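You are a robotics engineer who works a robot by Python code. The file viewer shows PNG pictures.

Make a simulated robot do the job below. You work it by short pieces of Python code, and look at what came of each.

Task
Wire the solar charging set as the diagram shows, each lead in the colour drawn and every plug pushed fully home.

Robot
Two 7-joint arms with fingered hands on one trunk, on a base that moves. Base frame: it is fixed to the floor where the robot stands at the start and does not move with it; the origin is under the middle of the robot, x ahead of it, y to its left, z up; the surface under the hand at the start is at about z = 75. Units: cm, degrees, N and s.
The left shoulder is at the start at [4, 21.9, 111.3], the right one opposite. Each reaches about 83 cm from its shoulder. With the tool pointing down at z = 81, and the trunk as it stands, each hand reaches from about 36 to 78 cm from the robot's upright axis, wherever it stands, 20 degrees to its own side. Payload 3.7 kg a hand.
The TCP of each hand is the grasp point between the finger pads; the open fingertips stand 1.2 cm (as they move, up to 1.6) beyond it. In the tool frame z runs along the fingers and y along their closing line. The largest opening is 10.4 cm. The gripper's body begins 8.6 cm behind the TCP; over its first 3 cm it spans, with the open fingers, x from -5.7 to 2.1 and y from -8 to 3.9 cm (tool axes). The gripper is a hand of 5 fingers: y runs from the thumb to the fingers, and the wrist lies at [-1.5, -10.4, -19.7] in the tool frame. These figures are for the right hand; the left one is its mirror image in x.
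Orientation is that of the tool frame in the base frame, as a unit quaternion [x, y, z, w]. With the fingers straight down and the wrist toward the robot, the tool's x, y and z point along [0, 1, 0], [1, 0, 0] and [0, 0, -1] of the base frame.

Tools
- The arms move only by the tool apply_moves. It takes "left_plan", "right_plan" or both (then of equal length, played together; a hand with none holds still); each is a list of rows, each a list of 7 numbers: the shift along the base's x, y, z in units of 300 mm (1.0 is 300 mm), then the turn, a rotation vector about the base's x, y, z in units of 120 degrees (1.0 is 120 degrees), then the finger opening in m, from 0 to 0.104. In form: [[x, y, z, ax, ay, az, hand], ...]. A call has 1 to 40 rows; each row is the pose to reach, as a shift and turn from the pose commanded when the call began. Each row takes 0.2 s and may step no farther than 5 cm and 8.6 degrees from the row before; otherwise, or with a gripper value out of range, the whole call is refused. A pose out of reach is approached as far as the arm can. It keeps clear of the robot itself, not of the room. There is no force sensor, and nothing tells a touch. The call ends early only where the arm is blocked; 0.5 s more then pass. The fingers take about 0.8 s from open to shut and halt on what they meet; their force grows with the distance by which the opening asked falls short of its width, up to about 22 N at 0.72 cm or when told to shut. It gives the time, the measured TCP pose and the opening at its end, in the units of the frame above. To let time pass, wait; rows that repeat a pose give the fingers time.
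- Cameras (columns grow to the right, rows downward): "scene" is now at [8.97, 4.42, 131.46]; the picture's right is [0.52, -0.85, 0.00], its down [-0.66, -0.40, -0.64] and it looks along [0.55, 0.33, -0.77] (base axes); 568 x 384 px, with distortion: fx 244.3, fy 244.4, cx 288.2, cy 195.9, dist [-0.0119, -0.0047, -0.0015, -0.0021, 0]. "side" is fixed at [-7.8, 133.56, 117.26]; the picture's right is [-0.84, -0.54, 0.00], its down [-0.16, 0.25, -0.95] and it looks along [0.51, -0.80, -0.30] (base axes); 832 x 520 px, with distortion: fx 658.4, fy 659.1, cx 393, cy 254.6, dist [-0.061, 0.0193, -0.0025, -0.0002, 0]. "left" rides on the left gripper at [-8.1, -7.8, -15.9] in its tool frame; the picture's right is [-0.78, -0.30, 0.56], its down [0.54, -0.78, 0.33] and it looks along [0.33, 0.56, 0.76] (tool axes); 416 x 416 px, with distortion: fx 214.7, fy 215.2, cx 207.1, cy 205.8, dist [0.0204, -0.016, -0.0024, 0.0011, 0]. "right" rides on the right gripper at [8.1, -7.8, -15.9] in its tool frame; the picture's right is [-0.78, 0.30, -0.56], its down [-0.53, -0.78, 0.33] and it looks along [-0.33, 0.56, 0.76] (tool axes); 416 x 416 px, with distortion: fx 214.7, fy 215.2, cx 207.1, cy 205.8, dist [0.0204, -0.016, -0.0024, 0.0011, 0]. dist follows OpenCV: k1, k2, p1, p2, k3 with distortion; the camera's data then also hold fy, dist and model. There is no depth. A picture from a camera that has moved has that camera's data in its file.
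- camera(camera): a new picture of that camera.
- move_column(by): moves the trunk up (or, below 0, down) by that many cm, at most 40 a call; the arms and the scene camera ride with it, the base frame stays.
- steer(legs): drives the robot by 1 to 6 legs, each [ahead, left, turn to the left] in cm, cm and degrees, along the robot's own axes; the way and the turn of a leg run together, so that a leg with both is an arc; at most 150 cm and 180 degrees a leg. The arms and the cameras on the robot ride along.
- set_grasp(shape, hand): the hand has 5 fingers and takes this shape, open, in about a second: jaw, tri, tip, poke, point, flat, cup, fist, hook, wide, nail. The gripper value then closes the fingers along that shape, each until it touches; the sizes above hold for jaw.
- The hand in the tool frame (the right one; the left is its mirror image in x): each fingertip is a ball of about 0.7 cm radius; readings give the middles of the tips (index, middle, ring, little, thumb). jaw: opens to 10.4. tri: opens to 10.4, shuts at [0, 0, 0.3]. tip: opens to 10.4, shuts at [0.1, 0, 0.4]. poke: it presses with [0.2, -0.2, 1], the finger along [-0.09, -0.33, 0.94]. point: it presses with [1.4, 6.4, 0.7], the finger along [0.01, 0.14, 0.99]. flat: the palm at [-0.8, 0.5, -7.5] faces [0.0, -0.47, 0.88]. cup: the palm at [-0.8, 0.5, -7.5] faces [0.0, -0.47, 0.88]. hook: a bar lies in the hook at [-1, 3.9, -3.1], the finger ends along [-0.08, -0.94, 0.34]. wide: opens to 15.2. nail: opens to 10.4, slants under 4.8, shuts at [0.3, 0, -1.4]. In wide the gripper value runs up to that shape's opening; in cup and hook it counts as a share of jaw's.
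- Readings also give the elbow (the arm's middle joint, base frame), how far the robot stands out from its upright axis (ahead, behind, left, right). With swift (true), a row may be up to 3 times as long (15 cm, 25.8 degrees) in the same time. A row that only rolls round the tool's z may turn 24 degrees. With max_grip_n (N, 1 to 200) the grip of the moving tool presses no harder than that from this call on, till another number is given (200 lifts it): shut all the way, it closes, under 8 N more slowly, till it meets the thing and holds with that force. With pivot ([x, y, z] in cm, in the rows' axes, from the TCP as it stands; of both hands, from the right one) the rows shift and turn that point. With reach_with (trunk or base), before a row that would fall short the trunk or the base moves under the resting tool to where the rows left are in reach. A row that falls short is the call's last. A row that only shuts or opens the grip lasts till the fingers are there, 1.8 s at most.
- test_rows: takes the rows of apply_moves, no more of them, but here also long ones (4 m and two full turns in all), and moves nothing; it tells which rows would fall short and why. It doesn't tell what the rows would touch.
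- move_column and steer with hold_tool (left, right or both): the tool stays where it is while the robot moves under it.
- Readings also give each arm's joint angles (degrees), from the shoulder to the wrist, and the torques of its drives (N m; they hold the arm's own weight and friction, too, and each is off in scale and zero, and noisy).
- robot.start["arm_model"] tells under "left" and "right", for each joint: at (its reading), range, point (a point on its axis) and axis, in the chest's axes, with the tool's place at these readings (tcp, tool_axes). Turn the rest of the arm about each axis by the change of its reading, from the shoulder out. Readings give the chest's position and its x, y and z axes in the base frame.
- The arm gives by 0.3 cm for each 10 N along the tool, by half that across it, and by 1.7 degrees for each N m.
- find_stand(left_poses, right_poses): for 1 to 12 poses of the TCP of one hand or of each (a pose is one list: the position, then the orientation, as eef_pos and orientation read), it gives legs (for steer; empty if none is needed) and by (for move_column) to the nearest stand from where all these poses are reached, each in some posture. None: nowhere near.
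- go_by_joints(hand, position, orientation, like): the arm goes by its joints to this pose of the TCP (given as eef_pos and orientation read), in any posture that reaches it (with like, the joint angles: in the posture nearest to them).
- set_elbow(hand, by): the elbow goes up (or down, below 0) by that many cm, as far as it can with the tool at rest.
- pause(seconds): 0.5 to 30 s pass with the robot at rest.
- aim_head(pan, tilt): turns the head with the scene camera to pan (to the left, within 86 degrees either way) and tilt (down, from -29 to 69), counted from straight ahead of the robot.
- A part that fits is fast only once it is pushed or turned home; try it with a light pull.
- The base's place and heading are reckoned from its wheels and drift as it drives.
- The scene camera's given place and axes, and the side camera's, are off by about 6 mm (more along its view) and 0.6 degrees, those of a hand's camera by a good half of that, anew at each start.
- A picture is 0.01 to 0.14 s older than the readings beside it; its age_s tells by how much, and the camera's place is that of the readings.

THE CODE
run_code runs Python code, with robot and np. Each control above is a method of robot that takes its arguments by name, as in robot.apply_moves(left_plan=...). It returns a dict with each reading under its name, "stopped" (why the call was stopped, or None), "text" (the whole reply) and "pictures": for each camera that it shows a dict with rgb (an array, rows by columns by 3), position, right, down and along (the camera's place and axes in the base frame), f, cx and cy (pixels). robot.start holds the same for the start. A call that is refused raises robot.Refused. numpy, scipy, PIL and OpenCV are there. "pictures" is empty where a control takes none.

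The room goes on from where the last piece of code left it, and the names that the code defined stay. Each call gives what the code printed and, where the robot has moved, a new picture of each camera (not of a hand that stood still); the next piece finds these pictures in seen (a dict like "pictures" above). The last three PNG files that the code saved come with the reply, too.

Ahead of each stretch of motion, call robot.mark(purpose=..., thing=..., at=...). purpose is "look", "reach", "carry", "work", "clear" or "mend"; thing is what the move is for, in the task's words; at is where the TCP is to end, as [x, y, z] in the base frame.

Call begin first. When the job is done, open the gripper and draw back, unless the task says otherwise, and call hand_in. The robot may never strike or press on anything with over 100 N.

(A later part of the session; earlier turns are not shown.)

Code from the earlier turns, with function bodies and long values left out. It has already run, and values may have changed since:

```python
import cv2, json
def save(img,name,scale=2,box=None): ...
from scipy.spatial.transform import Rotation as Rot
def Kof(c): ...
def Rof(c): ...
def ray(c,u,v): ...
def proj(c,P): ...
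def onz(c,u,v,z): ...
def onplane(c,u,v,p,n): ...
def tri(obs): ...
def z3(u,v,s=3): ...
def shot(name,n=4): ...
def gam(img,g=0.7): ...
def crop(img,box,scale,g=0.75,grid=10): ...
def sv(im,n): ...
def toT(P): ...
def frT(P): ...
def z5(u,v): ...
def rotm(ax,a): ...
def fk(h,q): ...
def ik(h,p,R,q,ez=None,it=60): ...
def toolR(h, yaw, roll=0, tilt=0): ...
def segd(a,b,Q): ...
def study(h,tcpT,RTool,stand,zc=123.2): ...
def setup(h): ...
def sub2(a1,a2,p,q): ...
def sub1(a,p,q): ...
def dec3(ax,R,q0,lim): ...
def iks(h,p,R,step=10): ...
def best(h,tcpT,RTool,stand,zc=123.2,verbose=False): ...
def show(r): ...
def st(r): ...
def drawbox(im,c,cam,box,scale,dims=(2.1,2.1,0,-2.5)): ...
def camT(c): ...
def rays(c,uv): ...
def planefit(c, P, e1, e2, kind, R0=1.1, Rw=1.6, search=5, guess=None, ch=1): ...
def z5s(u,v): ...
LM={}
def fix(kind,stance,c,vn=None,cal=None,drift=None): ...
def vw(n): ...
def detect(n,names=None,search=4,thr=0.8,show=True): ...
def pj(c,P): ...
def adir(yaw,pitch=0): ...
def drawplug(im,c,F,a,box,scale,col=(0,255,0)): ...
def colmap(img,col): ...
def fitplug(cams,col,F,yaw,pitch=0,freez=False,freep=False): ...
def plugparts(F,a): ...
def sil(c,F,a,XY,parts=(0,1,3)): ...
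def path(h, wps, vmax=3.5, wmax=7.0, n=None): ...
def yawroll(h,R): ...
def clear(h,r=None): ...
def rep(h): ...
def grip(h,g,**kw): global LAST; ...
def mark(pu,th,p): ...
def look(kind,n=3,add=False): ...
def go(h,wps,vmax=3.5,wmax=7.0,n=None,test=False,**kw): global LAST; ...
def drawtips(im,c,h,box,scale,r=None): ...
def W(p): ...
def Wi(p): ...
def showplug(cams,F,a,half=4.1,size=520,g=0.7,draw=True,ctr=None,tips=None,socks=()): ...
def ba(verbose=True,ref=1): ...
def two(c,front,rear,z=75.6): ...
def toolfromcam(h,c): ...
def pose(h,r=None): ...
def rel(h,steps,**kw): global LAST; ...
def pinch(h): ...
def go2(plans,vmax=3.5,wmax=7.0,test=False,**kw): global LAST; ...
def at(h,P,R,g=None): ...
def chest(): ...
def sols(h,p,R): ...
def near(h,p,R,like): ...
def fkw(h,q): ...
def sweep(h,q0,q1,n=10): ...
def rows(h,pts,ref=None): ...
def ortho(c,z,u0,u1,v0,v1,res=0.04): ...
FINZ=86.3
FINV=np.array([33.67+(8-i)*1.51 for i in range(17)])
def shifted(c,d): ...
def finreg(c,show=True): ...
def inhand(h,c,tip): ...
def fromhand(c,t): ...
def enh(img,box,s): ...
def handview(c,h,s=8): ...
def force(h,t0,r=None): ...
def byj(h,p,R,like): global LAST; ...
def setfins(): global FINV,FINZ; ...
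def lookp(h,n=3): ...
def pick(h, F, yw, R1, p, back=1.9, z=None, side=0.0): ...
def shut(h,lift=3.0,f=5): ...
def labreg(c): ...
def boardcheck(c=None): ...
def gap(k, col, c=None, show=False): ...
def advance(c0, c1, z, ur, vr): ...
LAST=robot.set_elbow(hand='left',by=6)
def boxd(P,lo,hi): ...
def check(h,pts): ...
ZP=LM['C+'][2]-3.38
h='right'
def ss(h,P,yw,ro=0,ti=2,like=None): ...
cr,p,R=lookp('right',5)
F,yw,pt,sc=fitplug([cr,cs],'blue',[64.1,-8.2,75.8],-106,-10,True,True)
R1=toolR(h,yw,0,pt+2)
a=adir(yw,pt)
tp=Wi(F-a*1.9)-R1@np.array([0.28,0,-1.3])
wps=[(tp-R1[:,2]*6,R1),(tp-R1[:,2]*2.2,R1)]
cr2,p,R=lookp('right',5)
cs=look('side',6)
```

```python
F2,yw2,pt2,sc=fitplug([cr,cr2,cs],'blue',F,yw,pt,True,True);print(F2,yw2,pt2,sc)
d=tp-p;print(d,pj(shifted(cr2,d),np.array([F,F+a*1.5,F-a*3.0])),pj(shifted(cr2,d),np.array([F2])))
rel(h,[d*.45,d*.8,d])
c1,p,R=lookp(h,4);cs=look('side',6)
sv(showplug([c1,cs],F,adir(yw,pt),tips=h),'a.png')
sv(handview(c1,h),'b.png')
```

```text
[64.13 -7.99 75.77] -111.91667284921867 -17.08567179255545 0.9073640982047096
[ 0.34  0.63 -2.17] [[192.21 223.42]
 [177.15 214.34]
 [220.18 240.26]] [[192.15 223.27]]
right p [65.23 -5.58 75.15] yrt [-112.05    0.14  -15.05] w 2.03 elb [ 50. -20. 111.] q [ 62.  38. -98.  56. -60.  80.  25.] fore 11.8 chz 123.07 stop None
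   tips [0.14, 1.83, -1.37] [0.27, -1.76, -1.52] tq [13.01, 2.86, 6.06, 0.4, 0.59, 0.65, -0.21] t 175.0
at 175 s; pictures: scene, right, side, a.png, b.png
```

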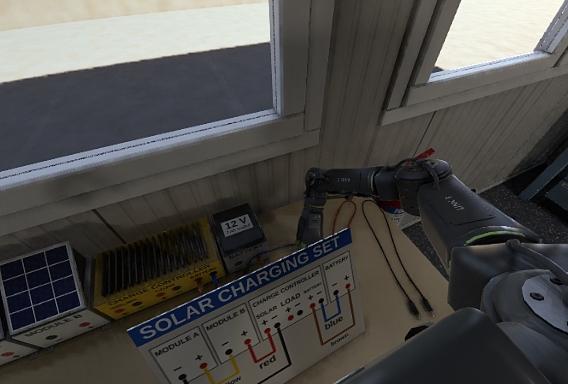

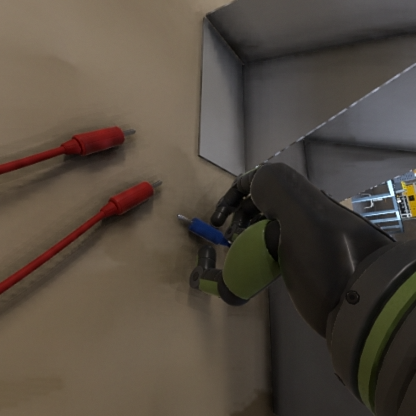

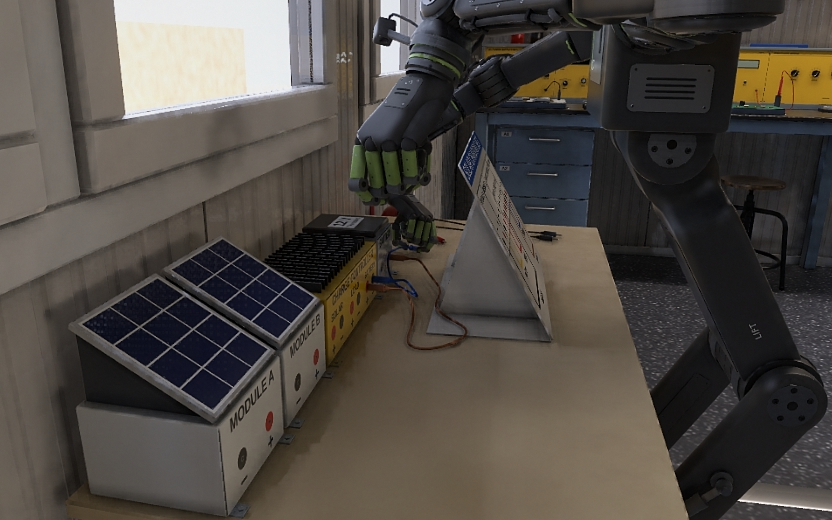

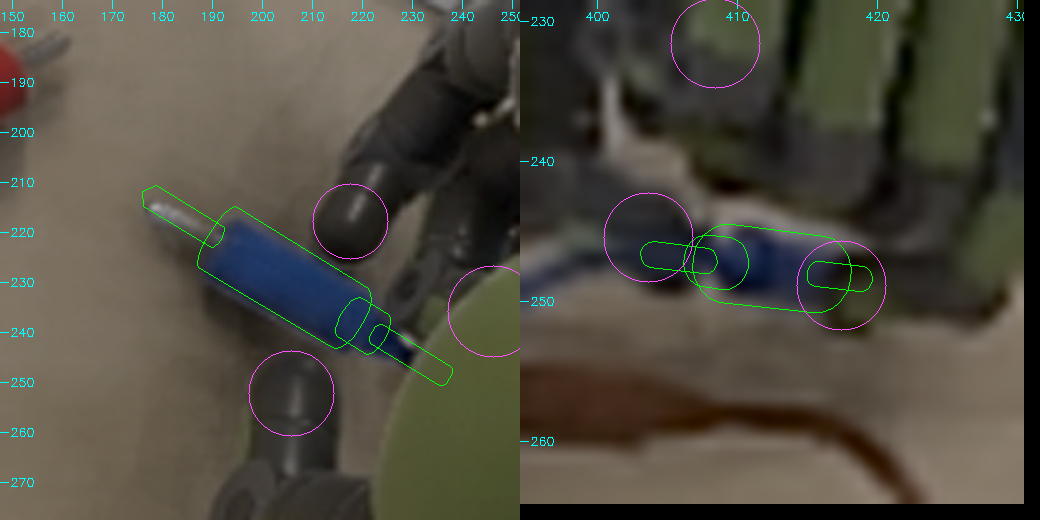

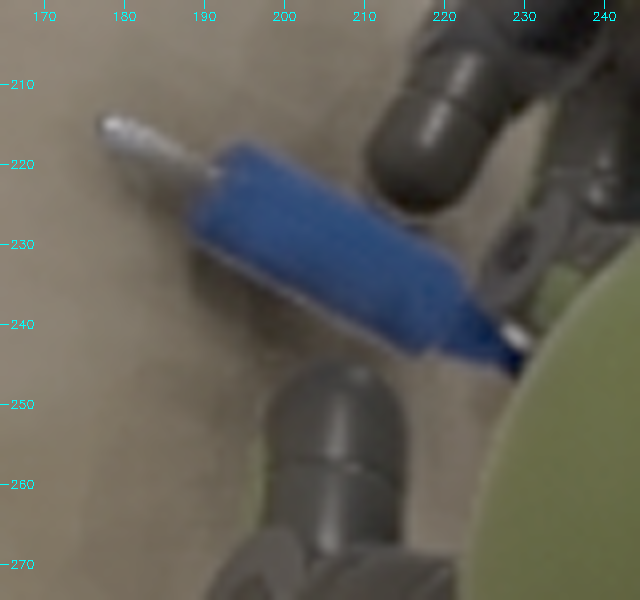

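```python
rel(h,[(0,0,0,0.0)],max_grip_n=5);c2=look(h)
mark('carry','blue lead plug to battery -',[64.5,-5,79])
rel(h,[(0,0,.6),(-.1,.1,1.4),(-.3,.2,2.2),(-.5,.3,3.0)]);c3=look(h)
sv(np.hstack([handview(c,h,6) for c in (c1,c2,c3)]),'a.png')
for ro in (-5,0,5,8,12,16):
    R=toolR(h,0,ro,2);w=at(h,LM['T-']-[2.4,0,0],R);print(ro,end=' ');check(h,[w])
    S=sols(h,w[0],R);print([(int(s[1][2]),float(round(s[2],1)),int(s[3])) for s in S if s[1][2]>108 and s[3]>3][:12])
```

```text
right p [65.23 -5.6  75.15] yrt [-112.08    0.16  -15.04] w 0.8 elb [ 50. -20. 111.] q [ 62.  38. -98.  56. -60.  80.  25.] fore 11.8 chz 123.07 stop None
   tips [0.39, 0.97, -1.35] [0.28, -1.25, -1.6] tq [13.02, 3.82, 6.09, 0.64, 0.57, 0.62, -0.23] t 176.3
right p [64.69 -5.28 78.14] yrt [-112.08    0.24  -15.19] w 0.71 elb [ 50. -22. 113.] q [  66.   42. -100.   64.  -59.   79.   30.] fore 13.3 chz 123.24 stop None
   tips [0.42, 0.97, -1.42] [0.24, -1.33, -1.5] tq [12.67, 2.71, 5.94, 0.21, 0.77, 0.62, -0.22] t 177.6
-5 1 {'battery': (0.6, 'kn1', 0), 'ctrl': (0.9, 'thMCP', 0), 'T+': (1.2, 'mid', 0), 'C-': (1.4, 'thIP', 0)}
[(109, 5.9, 9), (108, 5.1, 4), (108, 5.1, 7), (117, 8.2, 5), (116, 8.1, 8), (115, 8.0, 10), (114, 7.9, 12), (113, 7.6, 13), (112, 7.3, 15), (111, 6.9, 14), (110, 6.5, 11)]
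0 1 {'battery': (0.6, 'kn1', 0), 'ctrl': (0.9, 'thMCP', 0), 'T+': (0.9, 'mid', 0), 'C-': (1.5, 'thIP', 0)}
[(110, 6.6, 13), (108, 5.9, 11), (118, 8.7, 5), (117, 8.7, 9), (116, 8.6, 13), (115, 8.4, 14), (114, 8.2, 16), (113, 8.0, 18), (112, 7.6, 19), (111, 7.2, 16)]
5 1 {'battery': (0.6, 'kn1', 0), 'ctrl': (0.9, 'thMCP', 0), 'T+': (0.6, 'mid', 0), 'C-': (1.6, 'thIP', 0)}
[(110, 7.2, 18), (109, 6.5, 15), (108, 5.7, 12), (119, 9.1, 5), (118, 9.0, 9), (117, 9.0, 12), (116, 8.8, 16), (115, 8.7, 19), (114, 8.4, 21), (113, 8.1, 22), (112, 7.7, 21)]
8 1 {'battery': (0.6, 'kn1', 0), 'ctrl': (0.9, 'thMCP', 0), 'T+': (0.4, 'mid', 0), 'C-': (1.8, 'thIP', 0)}
[(111, 7.5, 21), (109, 6.8, 18), (108, 5.9, 15), (120, 9.2, 5), (119, 9.2, 8), (118, 9.1, 12), (117, 9.0, 16), (116, 8.9, 20), (115, 8.6, 23), (113, 8.4, 24), (112, 8.0, 24)]
12 1 {'battery': (0.6, 'kn1', 0), 'ctrl': (1.0, 'thMCP', 0), 'T+': (0.1, 'pip', 0), 'C-': (2.0, 'thIP', 0)}
[(111, 7.7, 25), (110, 7.1, 22), (109, 6.2, 19), (121, 9.4, 4), (120, 9.3, 8), (119, 9.3, 12), (118, 9.2, 16), (116, 9.0, 20), (115, 8.8, 24), (114, 8.6, 26), (113, 8.2, 28)]
16 1 {'battery': (0.6, 'kn1', 0), 'ctrl': (1.2, 'thMCP', 0), 'T+': (-0.3, 'pip', 0), 'C-': (2.2, 'thIP', 0)}
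[(112, 7.9, 29), (110, 7.3, 26), (109, 6.4, 23), (122, 9.5, 4), (121, 9.4, 8), (119, 9.4, 11), (118, 9.3, 15), (117, 9.2, 19), (116, 9.0, 23), (114, 8.7, 27), (113, 8.4, 30)]
at 178 s; pictures: scene, right, side, a.png
```

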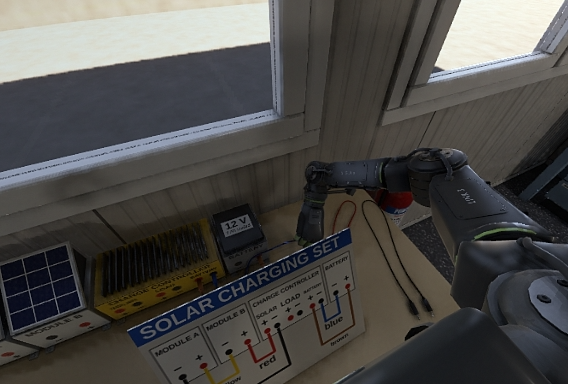

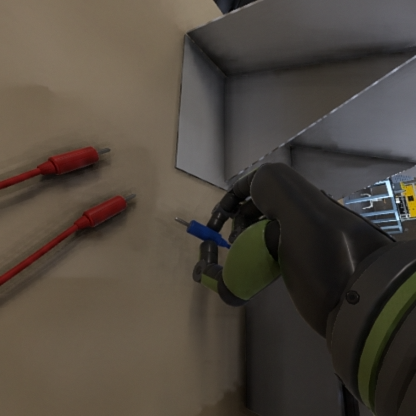

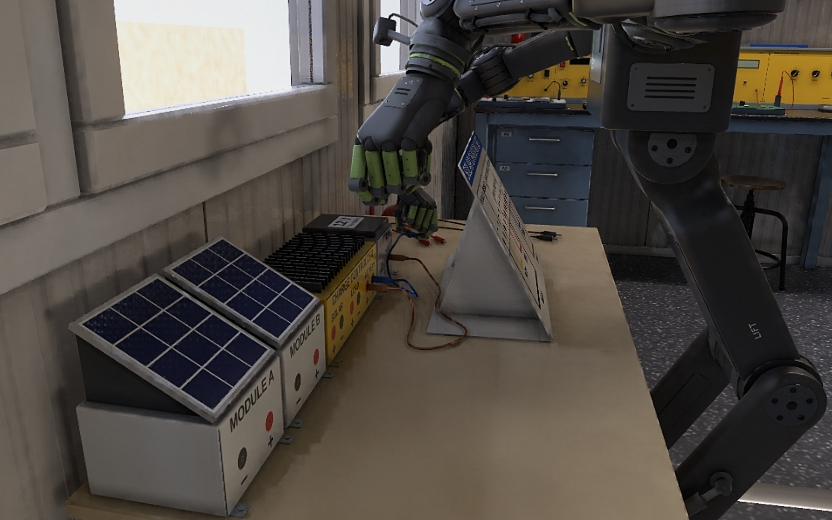

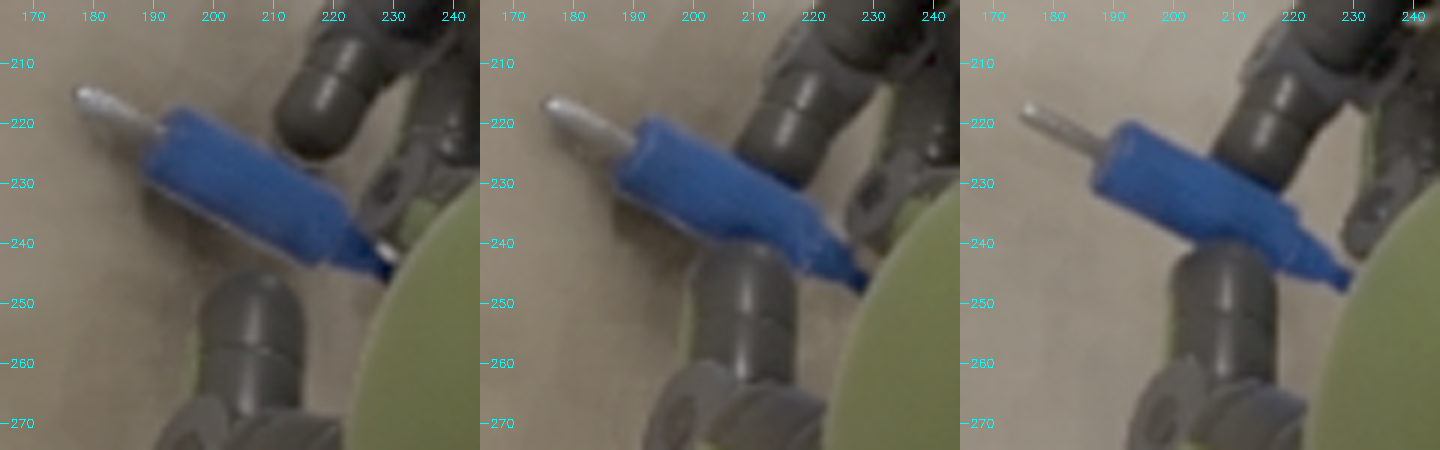

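```python
Ri=toolR(h,0,3,2)
wps=[((62.5,-3,86),toolR(h,-90,3,-8)),((60.5,1,92),toolR(h,-55,8,0)),((60.5,11,90),toolR(h,-15,8,2)),at(h,LM['T-']+[-5.4,0,7],Ri)]
pts=path(h,wps+[at(h,LM['T-']+[-4.8,0,0.3],Ri)],2.4,7);check(h,pts)
mark('carry','blue lead plug to battery -',at(h,LM['T-']+[-4.8,0,0.3],Ri)[0])
go(h,wps,2.4,7,max_grip_n=8)
cr,p,R=lookp('right');cs=look('side')
sv(cv2.resize(gam(cr['rgb'],.7),None,fx=2,fy=2,interpolation=cv2.INTER_CUBIC),'a.png')
sv(crop(cs['rgb'],(350,200,460,320),7,.7),'b.png')
w=at(h,LM['T-']+[-4.8,0,0.3],Ri);ss(h,w[0],0,3,2,np.array(LAST['right_joint angles']))
```

```text
22 {'board': (2.1, 'kn4', 9), 'battery': (3.0, 'kn1', 21), 'ctrl': (3.3, 'thMCP', 21), 'wall': (3.8, 'wrist', 0), 'T+': (1.0, 'mid', 21), 'C-': (1.9, 'thIP', 21)}
right p [61.01 15.09 84.35] yrt [-0.4   2.99  2.  ] w 0.6 elb [ 57.  -2. 118.] q [  81.    3. -116.   90. -100.   98.    3.] fore 7.8 chz 123.43 stop None
[62. 15. 78.] 0 3 q [  71.    0. -116.   78. -109.   95.   -2.] elb [ 56.  -1. 112.] fore 6.5 marg 20 wrist [60. 24. 98.] cam [69. 22. 94.]
at 182 s; pictures: scene, right, side, a.png, b.png
```

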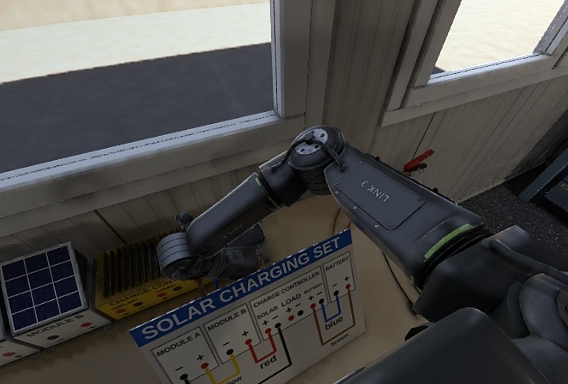

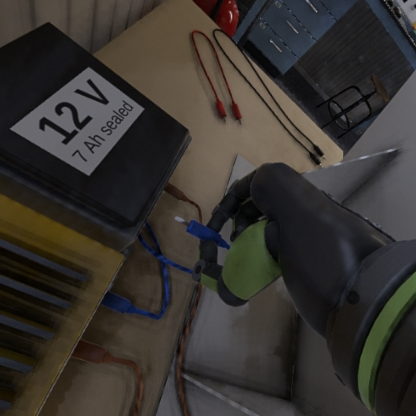

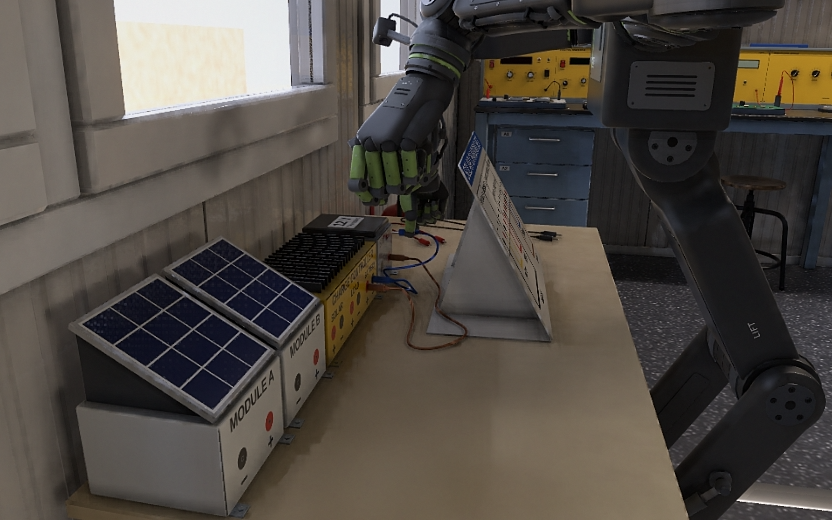

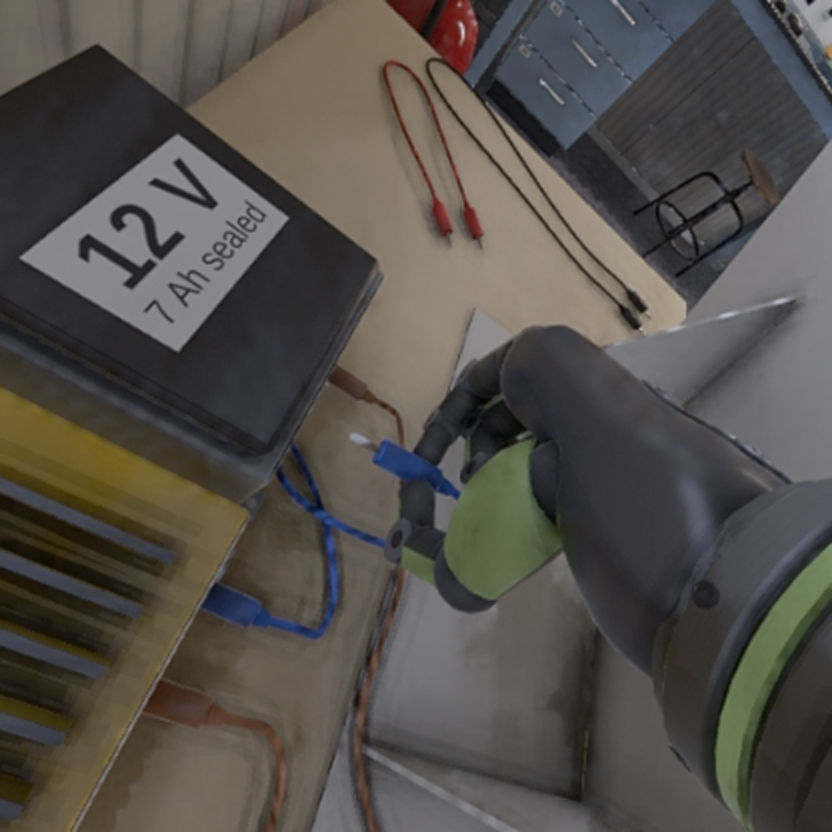

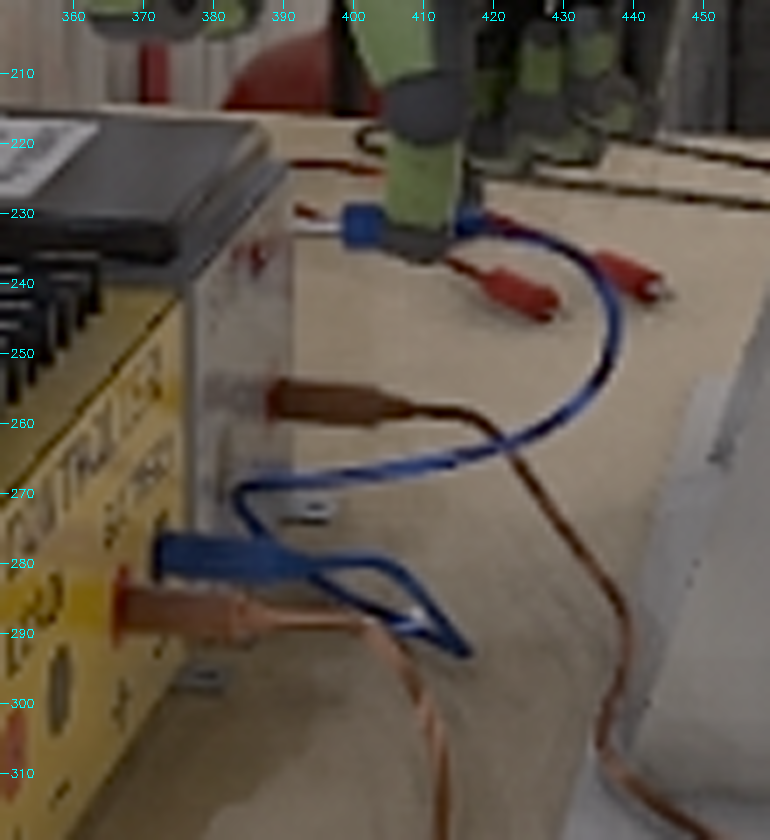

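```python
cr,p,R=lookp('right',5);cs=look('side',8)
Fp,yp,pp,sc=fitplug([cr,cs],'blue',p+R@pinch(h)+[2.05,0,-.25],0,0,True,True);print(Fp,yp,pp,sc)
sv(np.hstack([enh(cr['rgb'],(168,205,238,255),10),enh(cs['rgb'],(385,218,427,248),17)[:500]]),'a.png')
LAST=robot.set_elbow(hand='right',by=3);rep(h)
w=at(h,LM['T-']+[-5.0,0,0.25],Ri)
go(h,[w],1.6,7)
cr2,p2,R2=lookp('right',5);cs2=look('side',8)
sv(cv2.resize(gam(cr2['rgb'],.6),None,fx=2,fy=2,interpolation=cv2.INTER_CUBIC),'b.png')
sv(enh(cs2['rgb'],(365,240,445,305),12),'c.png')
```

```text
[63.39 15.31 85.78] 1.9820612528639503 -0.007743185871209146 0.7174942879315446
right p [60.98 15.08 84.35] yrt [-0.43  3.06  1.98] w 0.59 elb [ 58.  -0. 121.] q [  88.   -1. -124.   90.  -92.   90.    4.] fore 7.8 chz 123.27 stop None
right p [61.55 14.97 77.8 ] yrt [0.1  2.73 1.73] w 0.59 elb [ 56.  -0. 114.] q [  75.   -0. -121.   80. -104.   92.   -0.] fore 6.7 chz 122.98 stop None
at 185 s; pictures: scene, right, side, a.png, b.png, c.png
```

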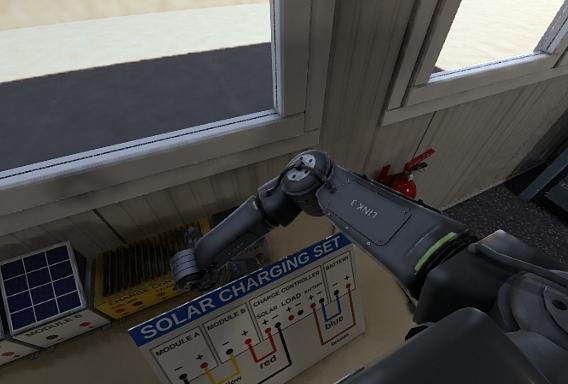

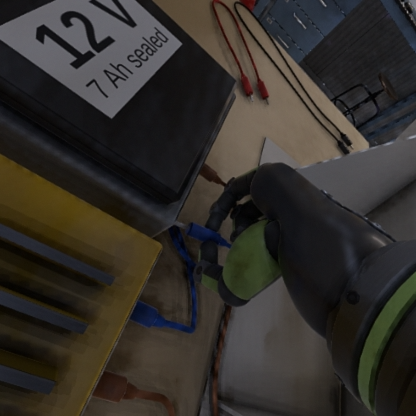

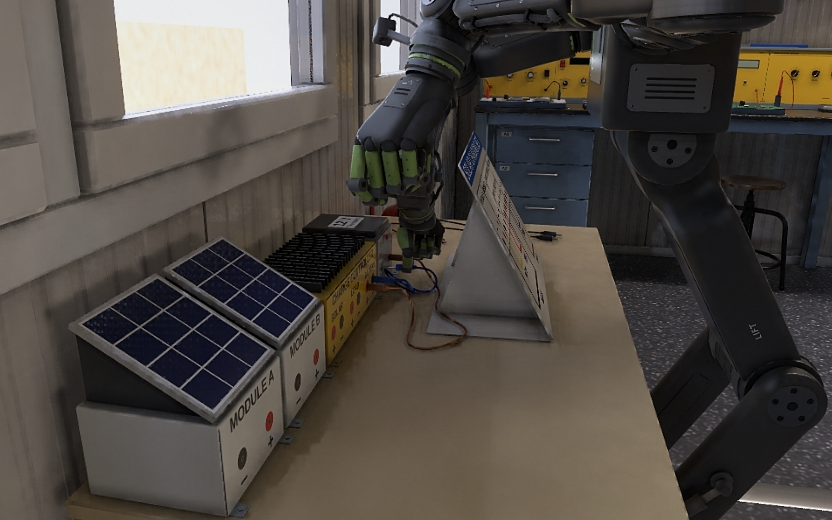

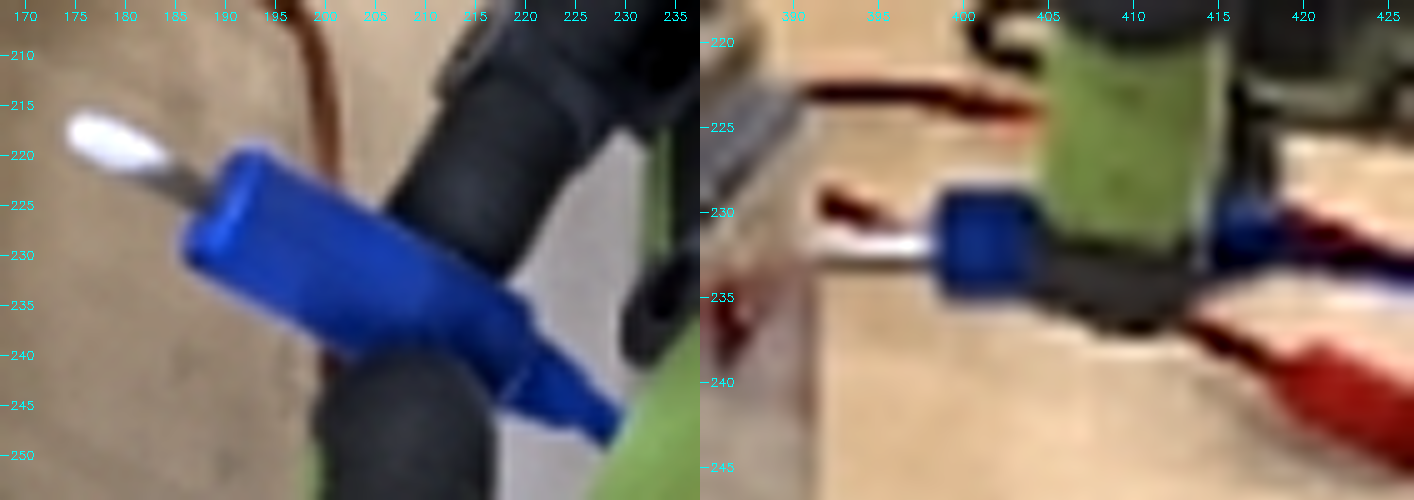

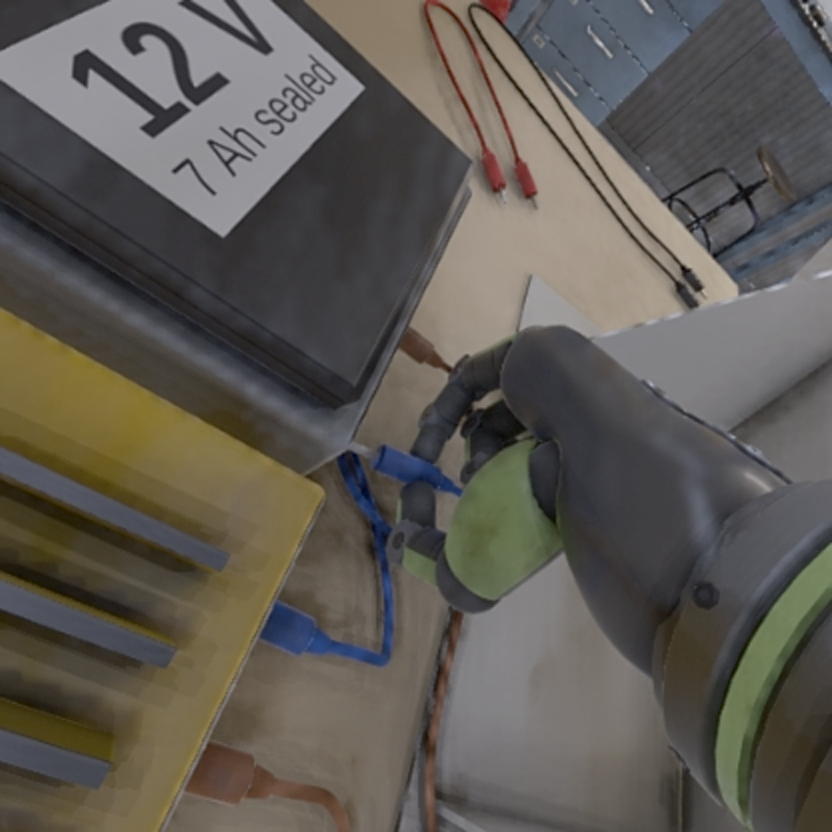

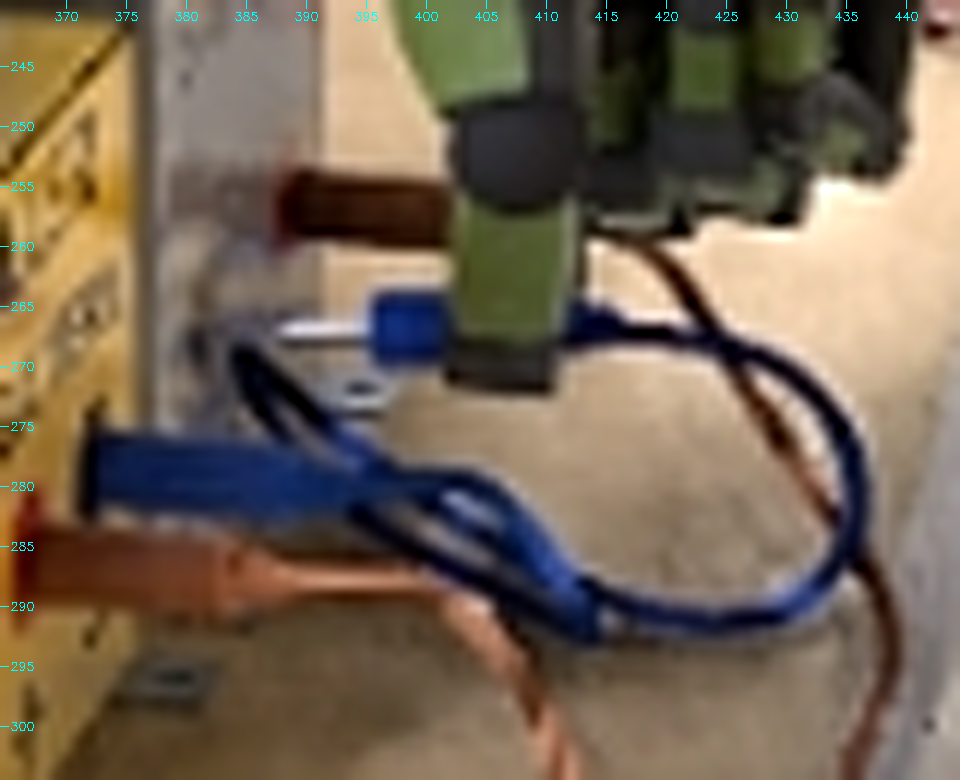

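```python
def finreg(c,show=True,rng=8):
    vs=np.arange(19,49,0.02);us=np.arange(69.0,71.5,0.1);U,V=np.meshgrid(us,vs,indexing='ij');P=np.c_[U.ravel(),V.ravel(),np.full(U.size,FINZ)]
    uv=pj(c,P).astype(np.float32);Q=(P-c['position'])@Rof(c)
    ok=((uv>2)&(uv<413)).all(1)&(Q[:,2]>2)&(np.abs(Q[:,:2]).max(1)<1.1*Q[:,2]);ok=ok.reshape(U.shape)
    im=cv2.remap(c['rgb'][...,2].astype(np.float32),uv[:,0].reshape(U.shape),uv[:,1].reshape(U.shape),cv2.INTER_LINEAR)
    prof=(im*ok).sum(0)/np.maximum(ok.sum(0),1);good=ok.sum(0)>10;res=[]
    for f in FINV:
        m=np.abs(vs-f)<0.75
        if not good[m].all() or abs(f-c['position'][1])>rng: continue
        k=np.convolve(prof,np.ones(15)/15,'same');v0=vs[m][np.argmax(k[m])];m=np.abs(vs-v0)<0.35;w=prof[m]-(prof[m].min()+prof[m].max())/2;res.append((f,(vs[m]*(w>0)).sum()/(w>0).sum()-f))
    res=np.array(res);x=res[:,0]-c['position'][1];k,b=np.polyfit(x,res[:,1],1);e=res[:,1]-k*x-b;m=np.abs(e)<0.1;k,b=np.polyfit(x[m],res[m,1],1)
    if show: print('fins',m.sum(),'of',len(m),'dv',round(-b,3),'dz',round(-k*(c['position'][2]-FINZ),3),'rms',round(float(np.std(res[m,1]-k*x[m]-b)),3))
    return np.array([0,-b,-k*(c['position'][2]-FINZ)])
d1=finreg(cr2);d2=labreg(cr2)
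sv(np.hstack([enh(cr2['rgb'],(168,205,238,255),10),enh(cs2['rgb'],(378,252,420,282),17)[:500]]),'a.png')
for d in (d1,d2):
    c=shifted(cr2,d)
    T_,e1=tri([(c,174.5,217.0),(cs2,387.8,267.3)]);F_,e2=tri([(c,189.3,225.3),(cs2,395.9,266.9)]);B_,e3=tri([(c,228,247.3),(cs2,416.5,266.6)])
    print(T_,F_,B_,e1,e2,e3)
print(LM['T-'],pj(cs2,np.array([LM['T-'],LM['T-']-[4,0,0]])))
```

```text
code105:12: RankWarning: Polyfit may be poorly conditioned
  res=np.array(res);x=res[:,0]-c['position'][1];k,b=np.polyfit(x,res[:,1],1);e=res[:,1]-k*x-b;m=np.abs(e)<0.1;k,b=np.polyfit(x[m],res[m,1],1)
code105:12: RankWarning: Polyfit may be poorly conditioned
  res=np.array(res);x=res[:,0]-c['position'][1];k,b=np.polyfit(x,res[:,1],1);e=res[:,1]-k*x-b;m=np.abs(e)<0.1;k,b=np.polyfit(x[m],res[m,1],1)
fins 1 of 1 dv -0.126 dz 1.044 rms 0.0
label 11.82 8.28 [ 0.    0.02 -0.06]
[65.27 14.63 78.79] [63.77 14.68 79.  ] [59.82 14.93 79.56] [0.3 0.3] [0.28 0.28] [0.42 0.42]
[65.35 15.25 78.9 ] [63.9  15.25 79.05] [60.03 15.35 79.44] [0.08 0.08] [0.02 0.02] [0.06 0.06]
[66.72 14.9  78.94] [[381.38 265.82]
 [402.7  267.28]]
at 185 s; pictures: a.png
```

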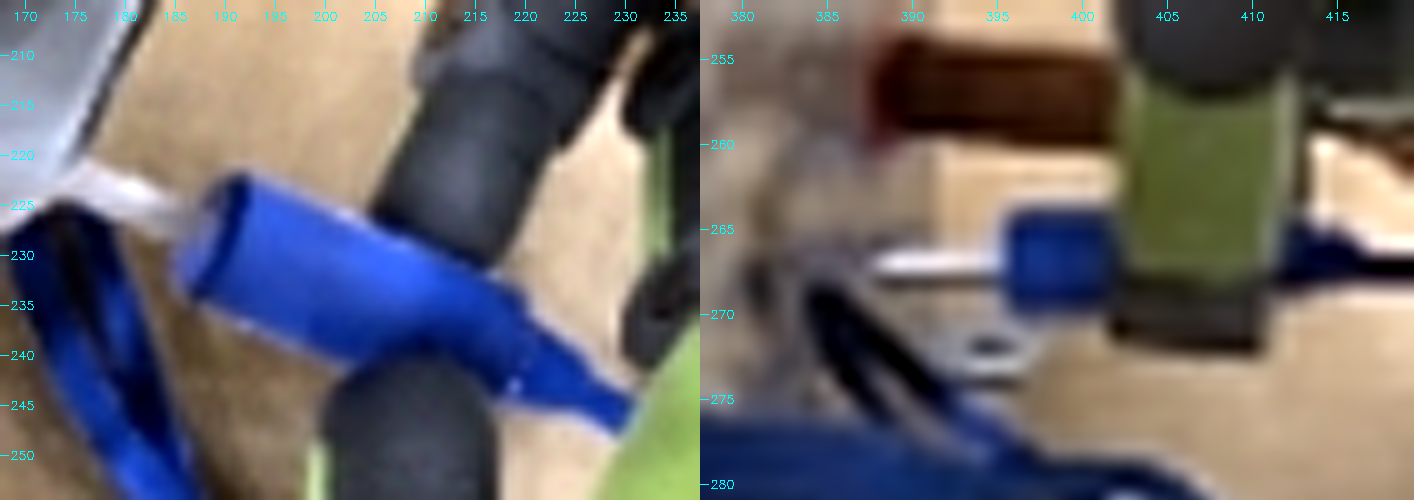

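```python
c=shifted(cr2,d2)
T_,e1=tri([(c,174.3,222.2),(cs2,387.8,267.5)]);F_,e2=tri([(c,188.7,228.2),(cs2,395.9,266.9)]);B_,e3=tri([(c,228.5,245.3),(cs2,416.5,266.4)])
print(T_,F_,B_,e1,e2,e3);a=F_-B_;print('yaw',np.degrees(np.arctan2(a[1],a[0])),'pitch',np.degrees(np.arcsin(a[2]/np.linalg.norm(a))))
box=(165,205,245,345);im=enh(cr2['rgb'],box,6)
box=(120,140,240,340);im=enh(cr2['rgb'],box,5)
drawplug(im,c,LM['C-'],adir(0),box,5);drawplug(im,c,LM['T+'],adir(0),box,5);drawplug(im,c,F_,a/np.linalg.norm(a),box,5)
sv(im,'a.png')
```

```text
[65.23 15.73 79.03] [63.86 15.53 79.14] [60.05 15.16 79.43] [0.1 0.1] [0. 0.] [0.08 0.08]
yaw 5.581029362321054 pitch -4.381110189726707
at 185 s; pictures: a.png
```

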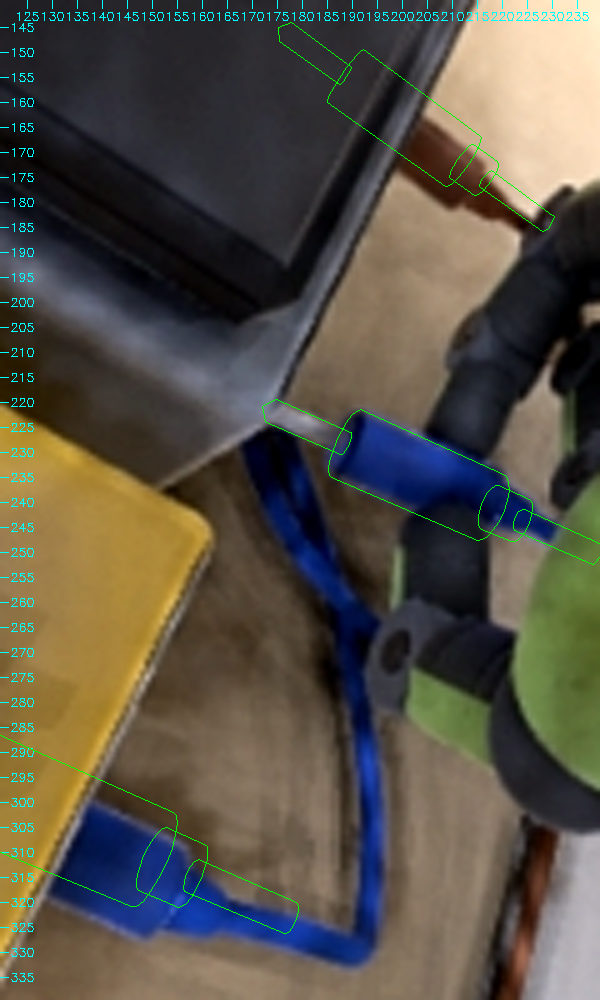

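```python
o=ortho(cr2,78.92,58,68,6,29,0.02)
def mk(o,u1,v1,res,P,col=(0,255,0)):
    cv2.drawMarker(o,(int((v1-P[1])/res),int((u1-P[0])/res)),col,cv2.MARKER_CROSS,14,1)
for k in ('C+','C-','T-','T+'):
    cv2.line(o,(int((29-LM[k][1])/.02),0),(int((29-LM[k][1])/.02),500),(0,255,0),1)
sv(o,'a.png')
o=ortho(cr,78.92,58,68,6,29,0.02)
for k in ('C+','C-','T-','T+'):
    cv2.line(o,(int((29-LM[k][1])/.02),0),(int((29-LM[k][1])/.02),500),(0,255,0),1)
sv(o,'b.png')
print(cr2['position'],cr['position']);finreg(cr,rng=9);labreg(cr)
```

```text
[69.   22.7  94.57] [ 68.45  22.67 101.19]
fins 2 of 2 dv -0.172 dz 0.297 rms 0.0
label 11.97 8.1 [0.   0.1  0.23]
at 185 s; pictures: a.png, b.png
```

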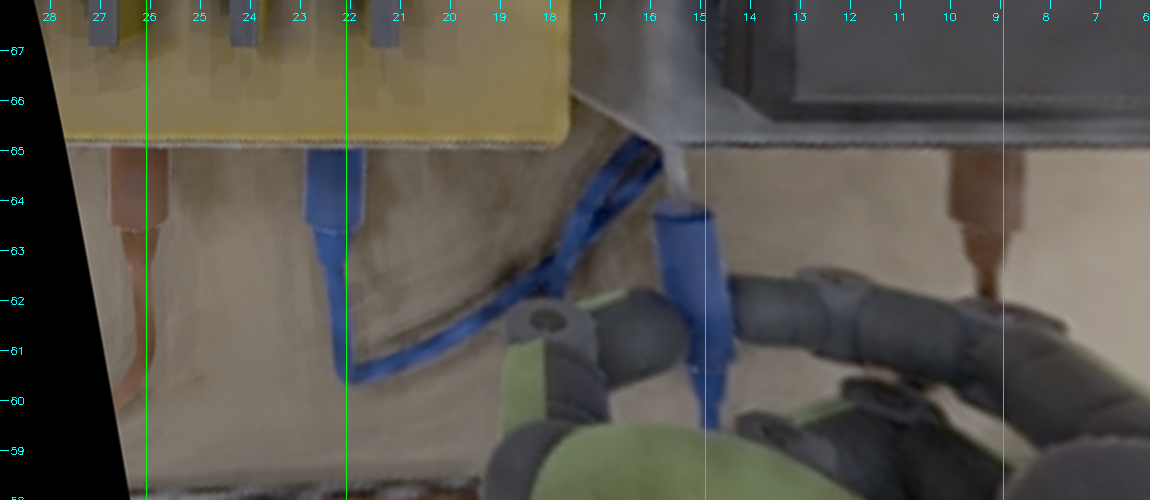

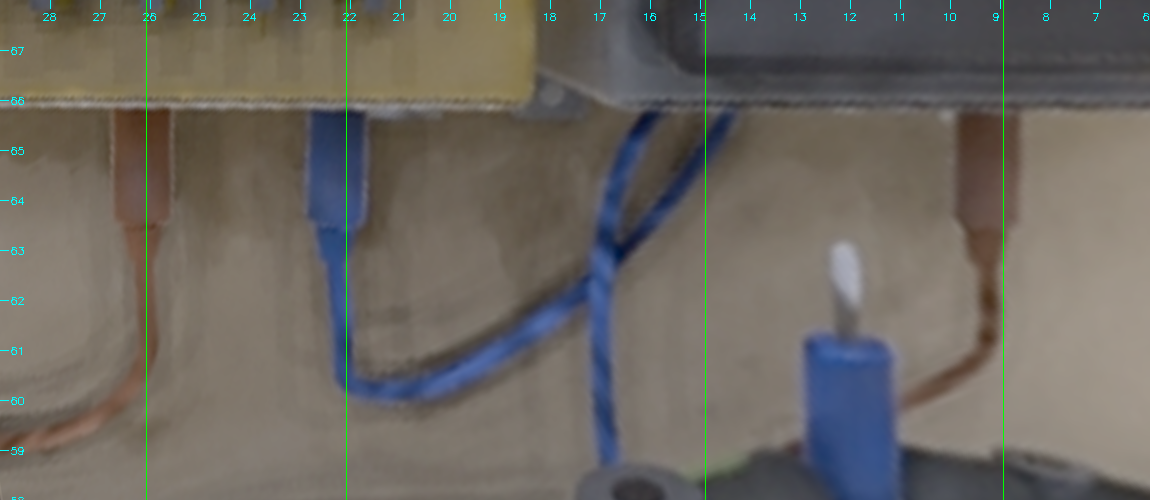

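```python
def about(h,P,dyaw,dpitch,d):
    # turn the tool about the point P (tool readings' frame) and shift by d
    p,R=pose(h);Q=Rot.from_euler('z',dyaw,degrees=True).as_matrix()@Rot.from_euler('y',-dpitch,degrees=True).as_matrix()
    return (P+Q@(p-P)+np.array(d),Q@R)
w=about(h,np.array([65.3,15.5,79.0]),-3.5,3.5,[0.6,-0.4,0.0]);check(h,[w,(w[0]+[1.9,0,0],w[1])])
mark('work','blue plug into battery -',w[0]+[2,0,0])
go(h,[w],n=2);T0=np.array(LAST['right_joint torques'])
cr3,p3,R3=lookp('right',5);cs3=look('side',8)
def oview(c,ks,v0,v1,z=78.92,u0=58,u1=68,res=.02):
    o=ortho(c,z,u0,u1,v0,v1,res)
    for k in ks: cv2.line(o,(int((v1-LM[k][1])/res),0),(int((v1-LM[k][1])/res),o.shape[0]),(0,255,0),1)
    return o
sv(oview(cr3,('C+','C-','T-','T+'),6,29),'a.png')
def sview(c,k,s=17,w=(6,36),hh=14):
    uv=pj(c,LM[k][None])[0];box=(int(uv[0]-w[0]),int(uv[1]-hh),int(uv[0]+w[1]),int(uv[1]+hh));im=enh(c['rgb'],box,s)
    L=(pj(c,np.array([LM[k],LM[k]-[1,0,0],LM[k]-[2,0,0],LM[k]-[6,0,0]]))-box[:2]+.5)*s-.5
    cv2.line(im,tuple(L[0].astype(int)),tuple(L[3].astype(int)),(0,255,0),1)
    for x in L[:3]: cv2.line(im,(int(x[0]),int(x[1])-8),(int(x[0]),int(x[1])+8),(0,255,0),1)
    return im
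sv(np.hstack([sview(cs3,'T-'),enh(cr3['rgb'],(168,205,238,253),10)[:476]]),'b.png')
```

```text
2 {'battery': (1.1, 'kn1', 1), 'ctrl': (1.0, 'thMCP', 1), 'T+': (0.6, 'mid', 1), 'C-': (1.8, 'thIP', 1)}
right p [62.17 14.9  77.67] yrt [-3.45  2.61  5.2 ] w 0.67 elb [ 56.   0. 114.] q [  74.   -1. -121.   79. -105.   92.    4.] fore 6.7 chz 122.98 stop None
at 186 s; pictures: scene, right, side, a.png, b.png
```

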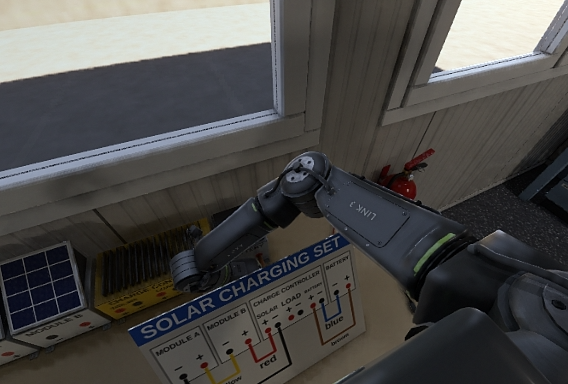

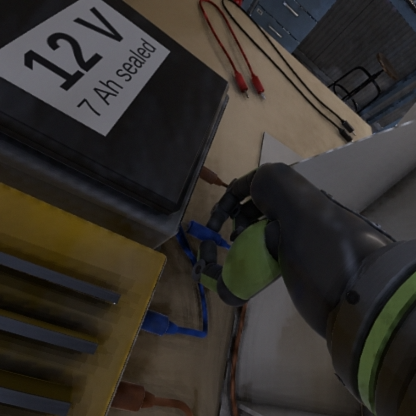

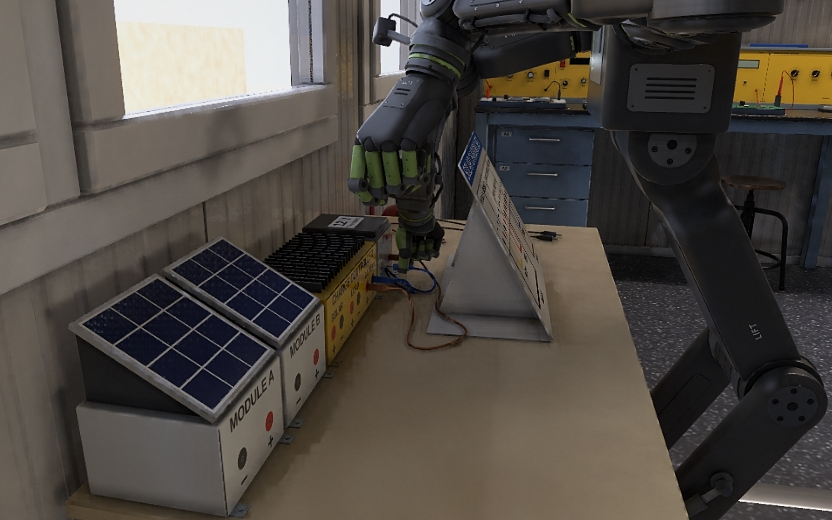

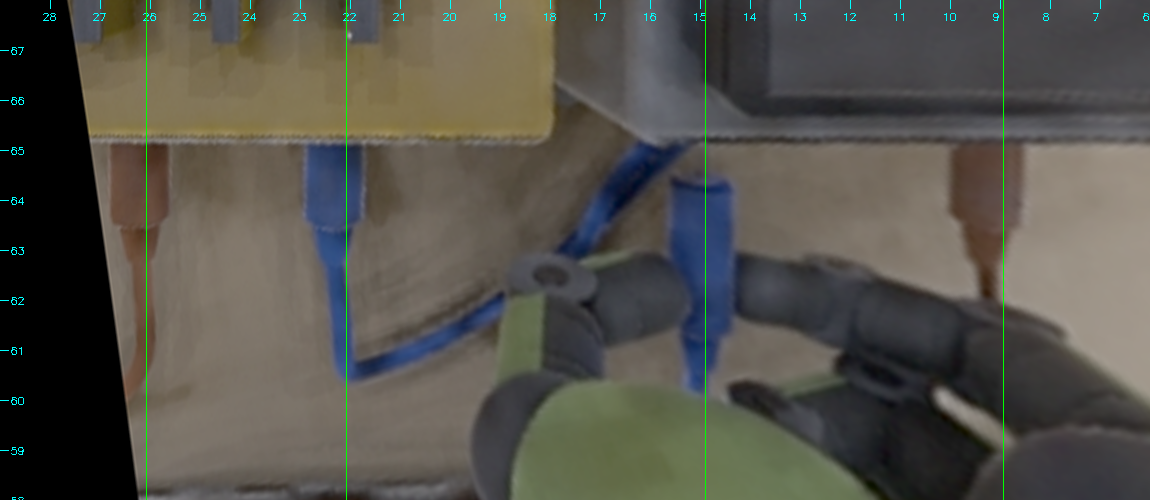

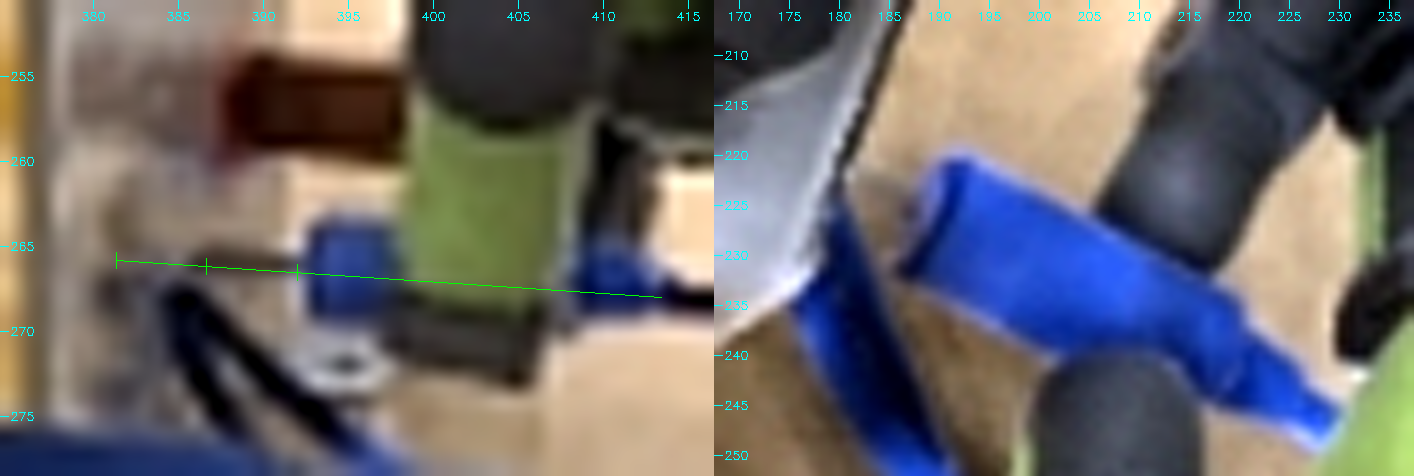

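```python
rel(h,[(0.2,.19,0),(0.35,.19,0),(0.8,.19,0),(1.2,.19,0)]);print('F',force(h,T0))
c4=look(h,4);s4=look('side',8);print('gap',gap('T-','blue',s4))
sv(oview(c4,('C+','C-','T-','T+'),6,29),'a.png')
sv(np.hstack([sview(s4,'T-'),enh(c4['rgb'],(168,205,238,253),10)[:476]]),'b.png')
```

```text
right p [63.3  15.02 77.75] yrt [-3.44  2.64  5.17] w 0.68 elb [ 56.   0. 114.] q [  74.   -2. -121.   76. -105.   92.    2.] fore 7.3 chz 123.1 stop None
   tips [0.3, 0.91, -1.41] [0.35, -1.33, -1.58] tq [13.77, 0.01, 5.64, -0.39, -0.85, 0.67, -0.18] t 187.1
F [ 3.37 -0.58 -1.27]
gap 0.98
at 187 s; pictures: scene, right, side, a.png, b.png
```

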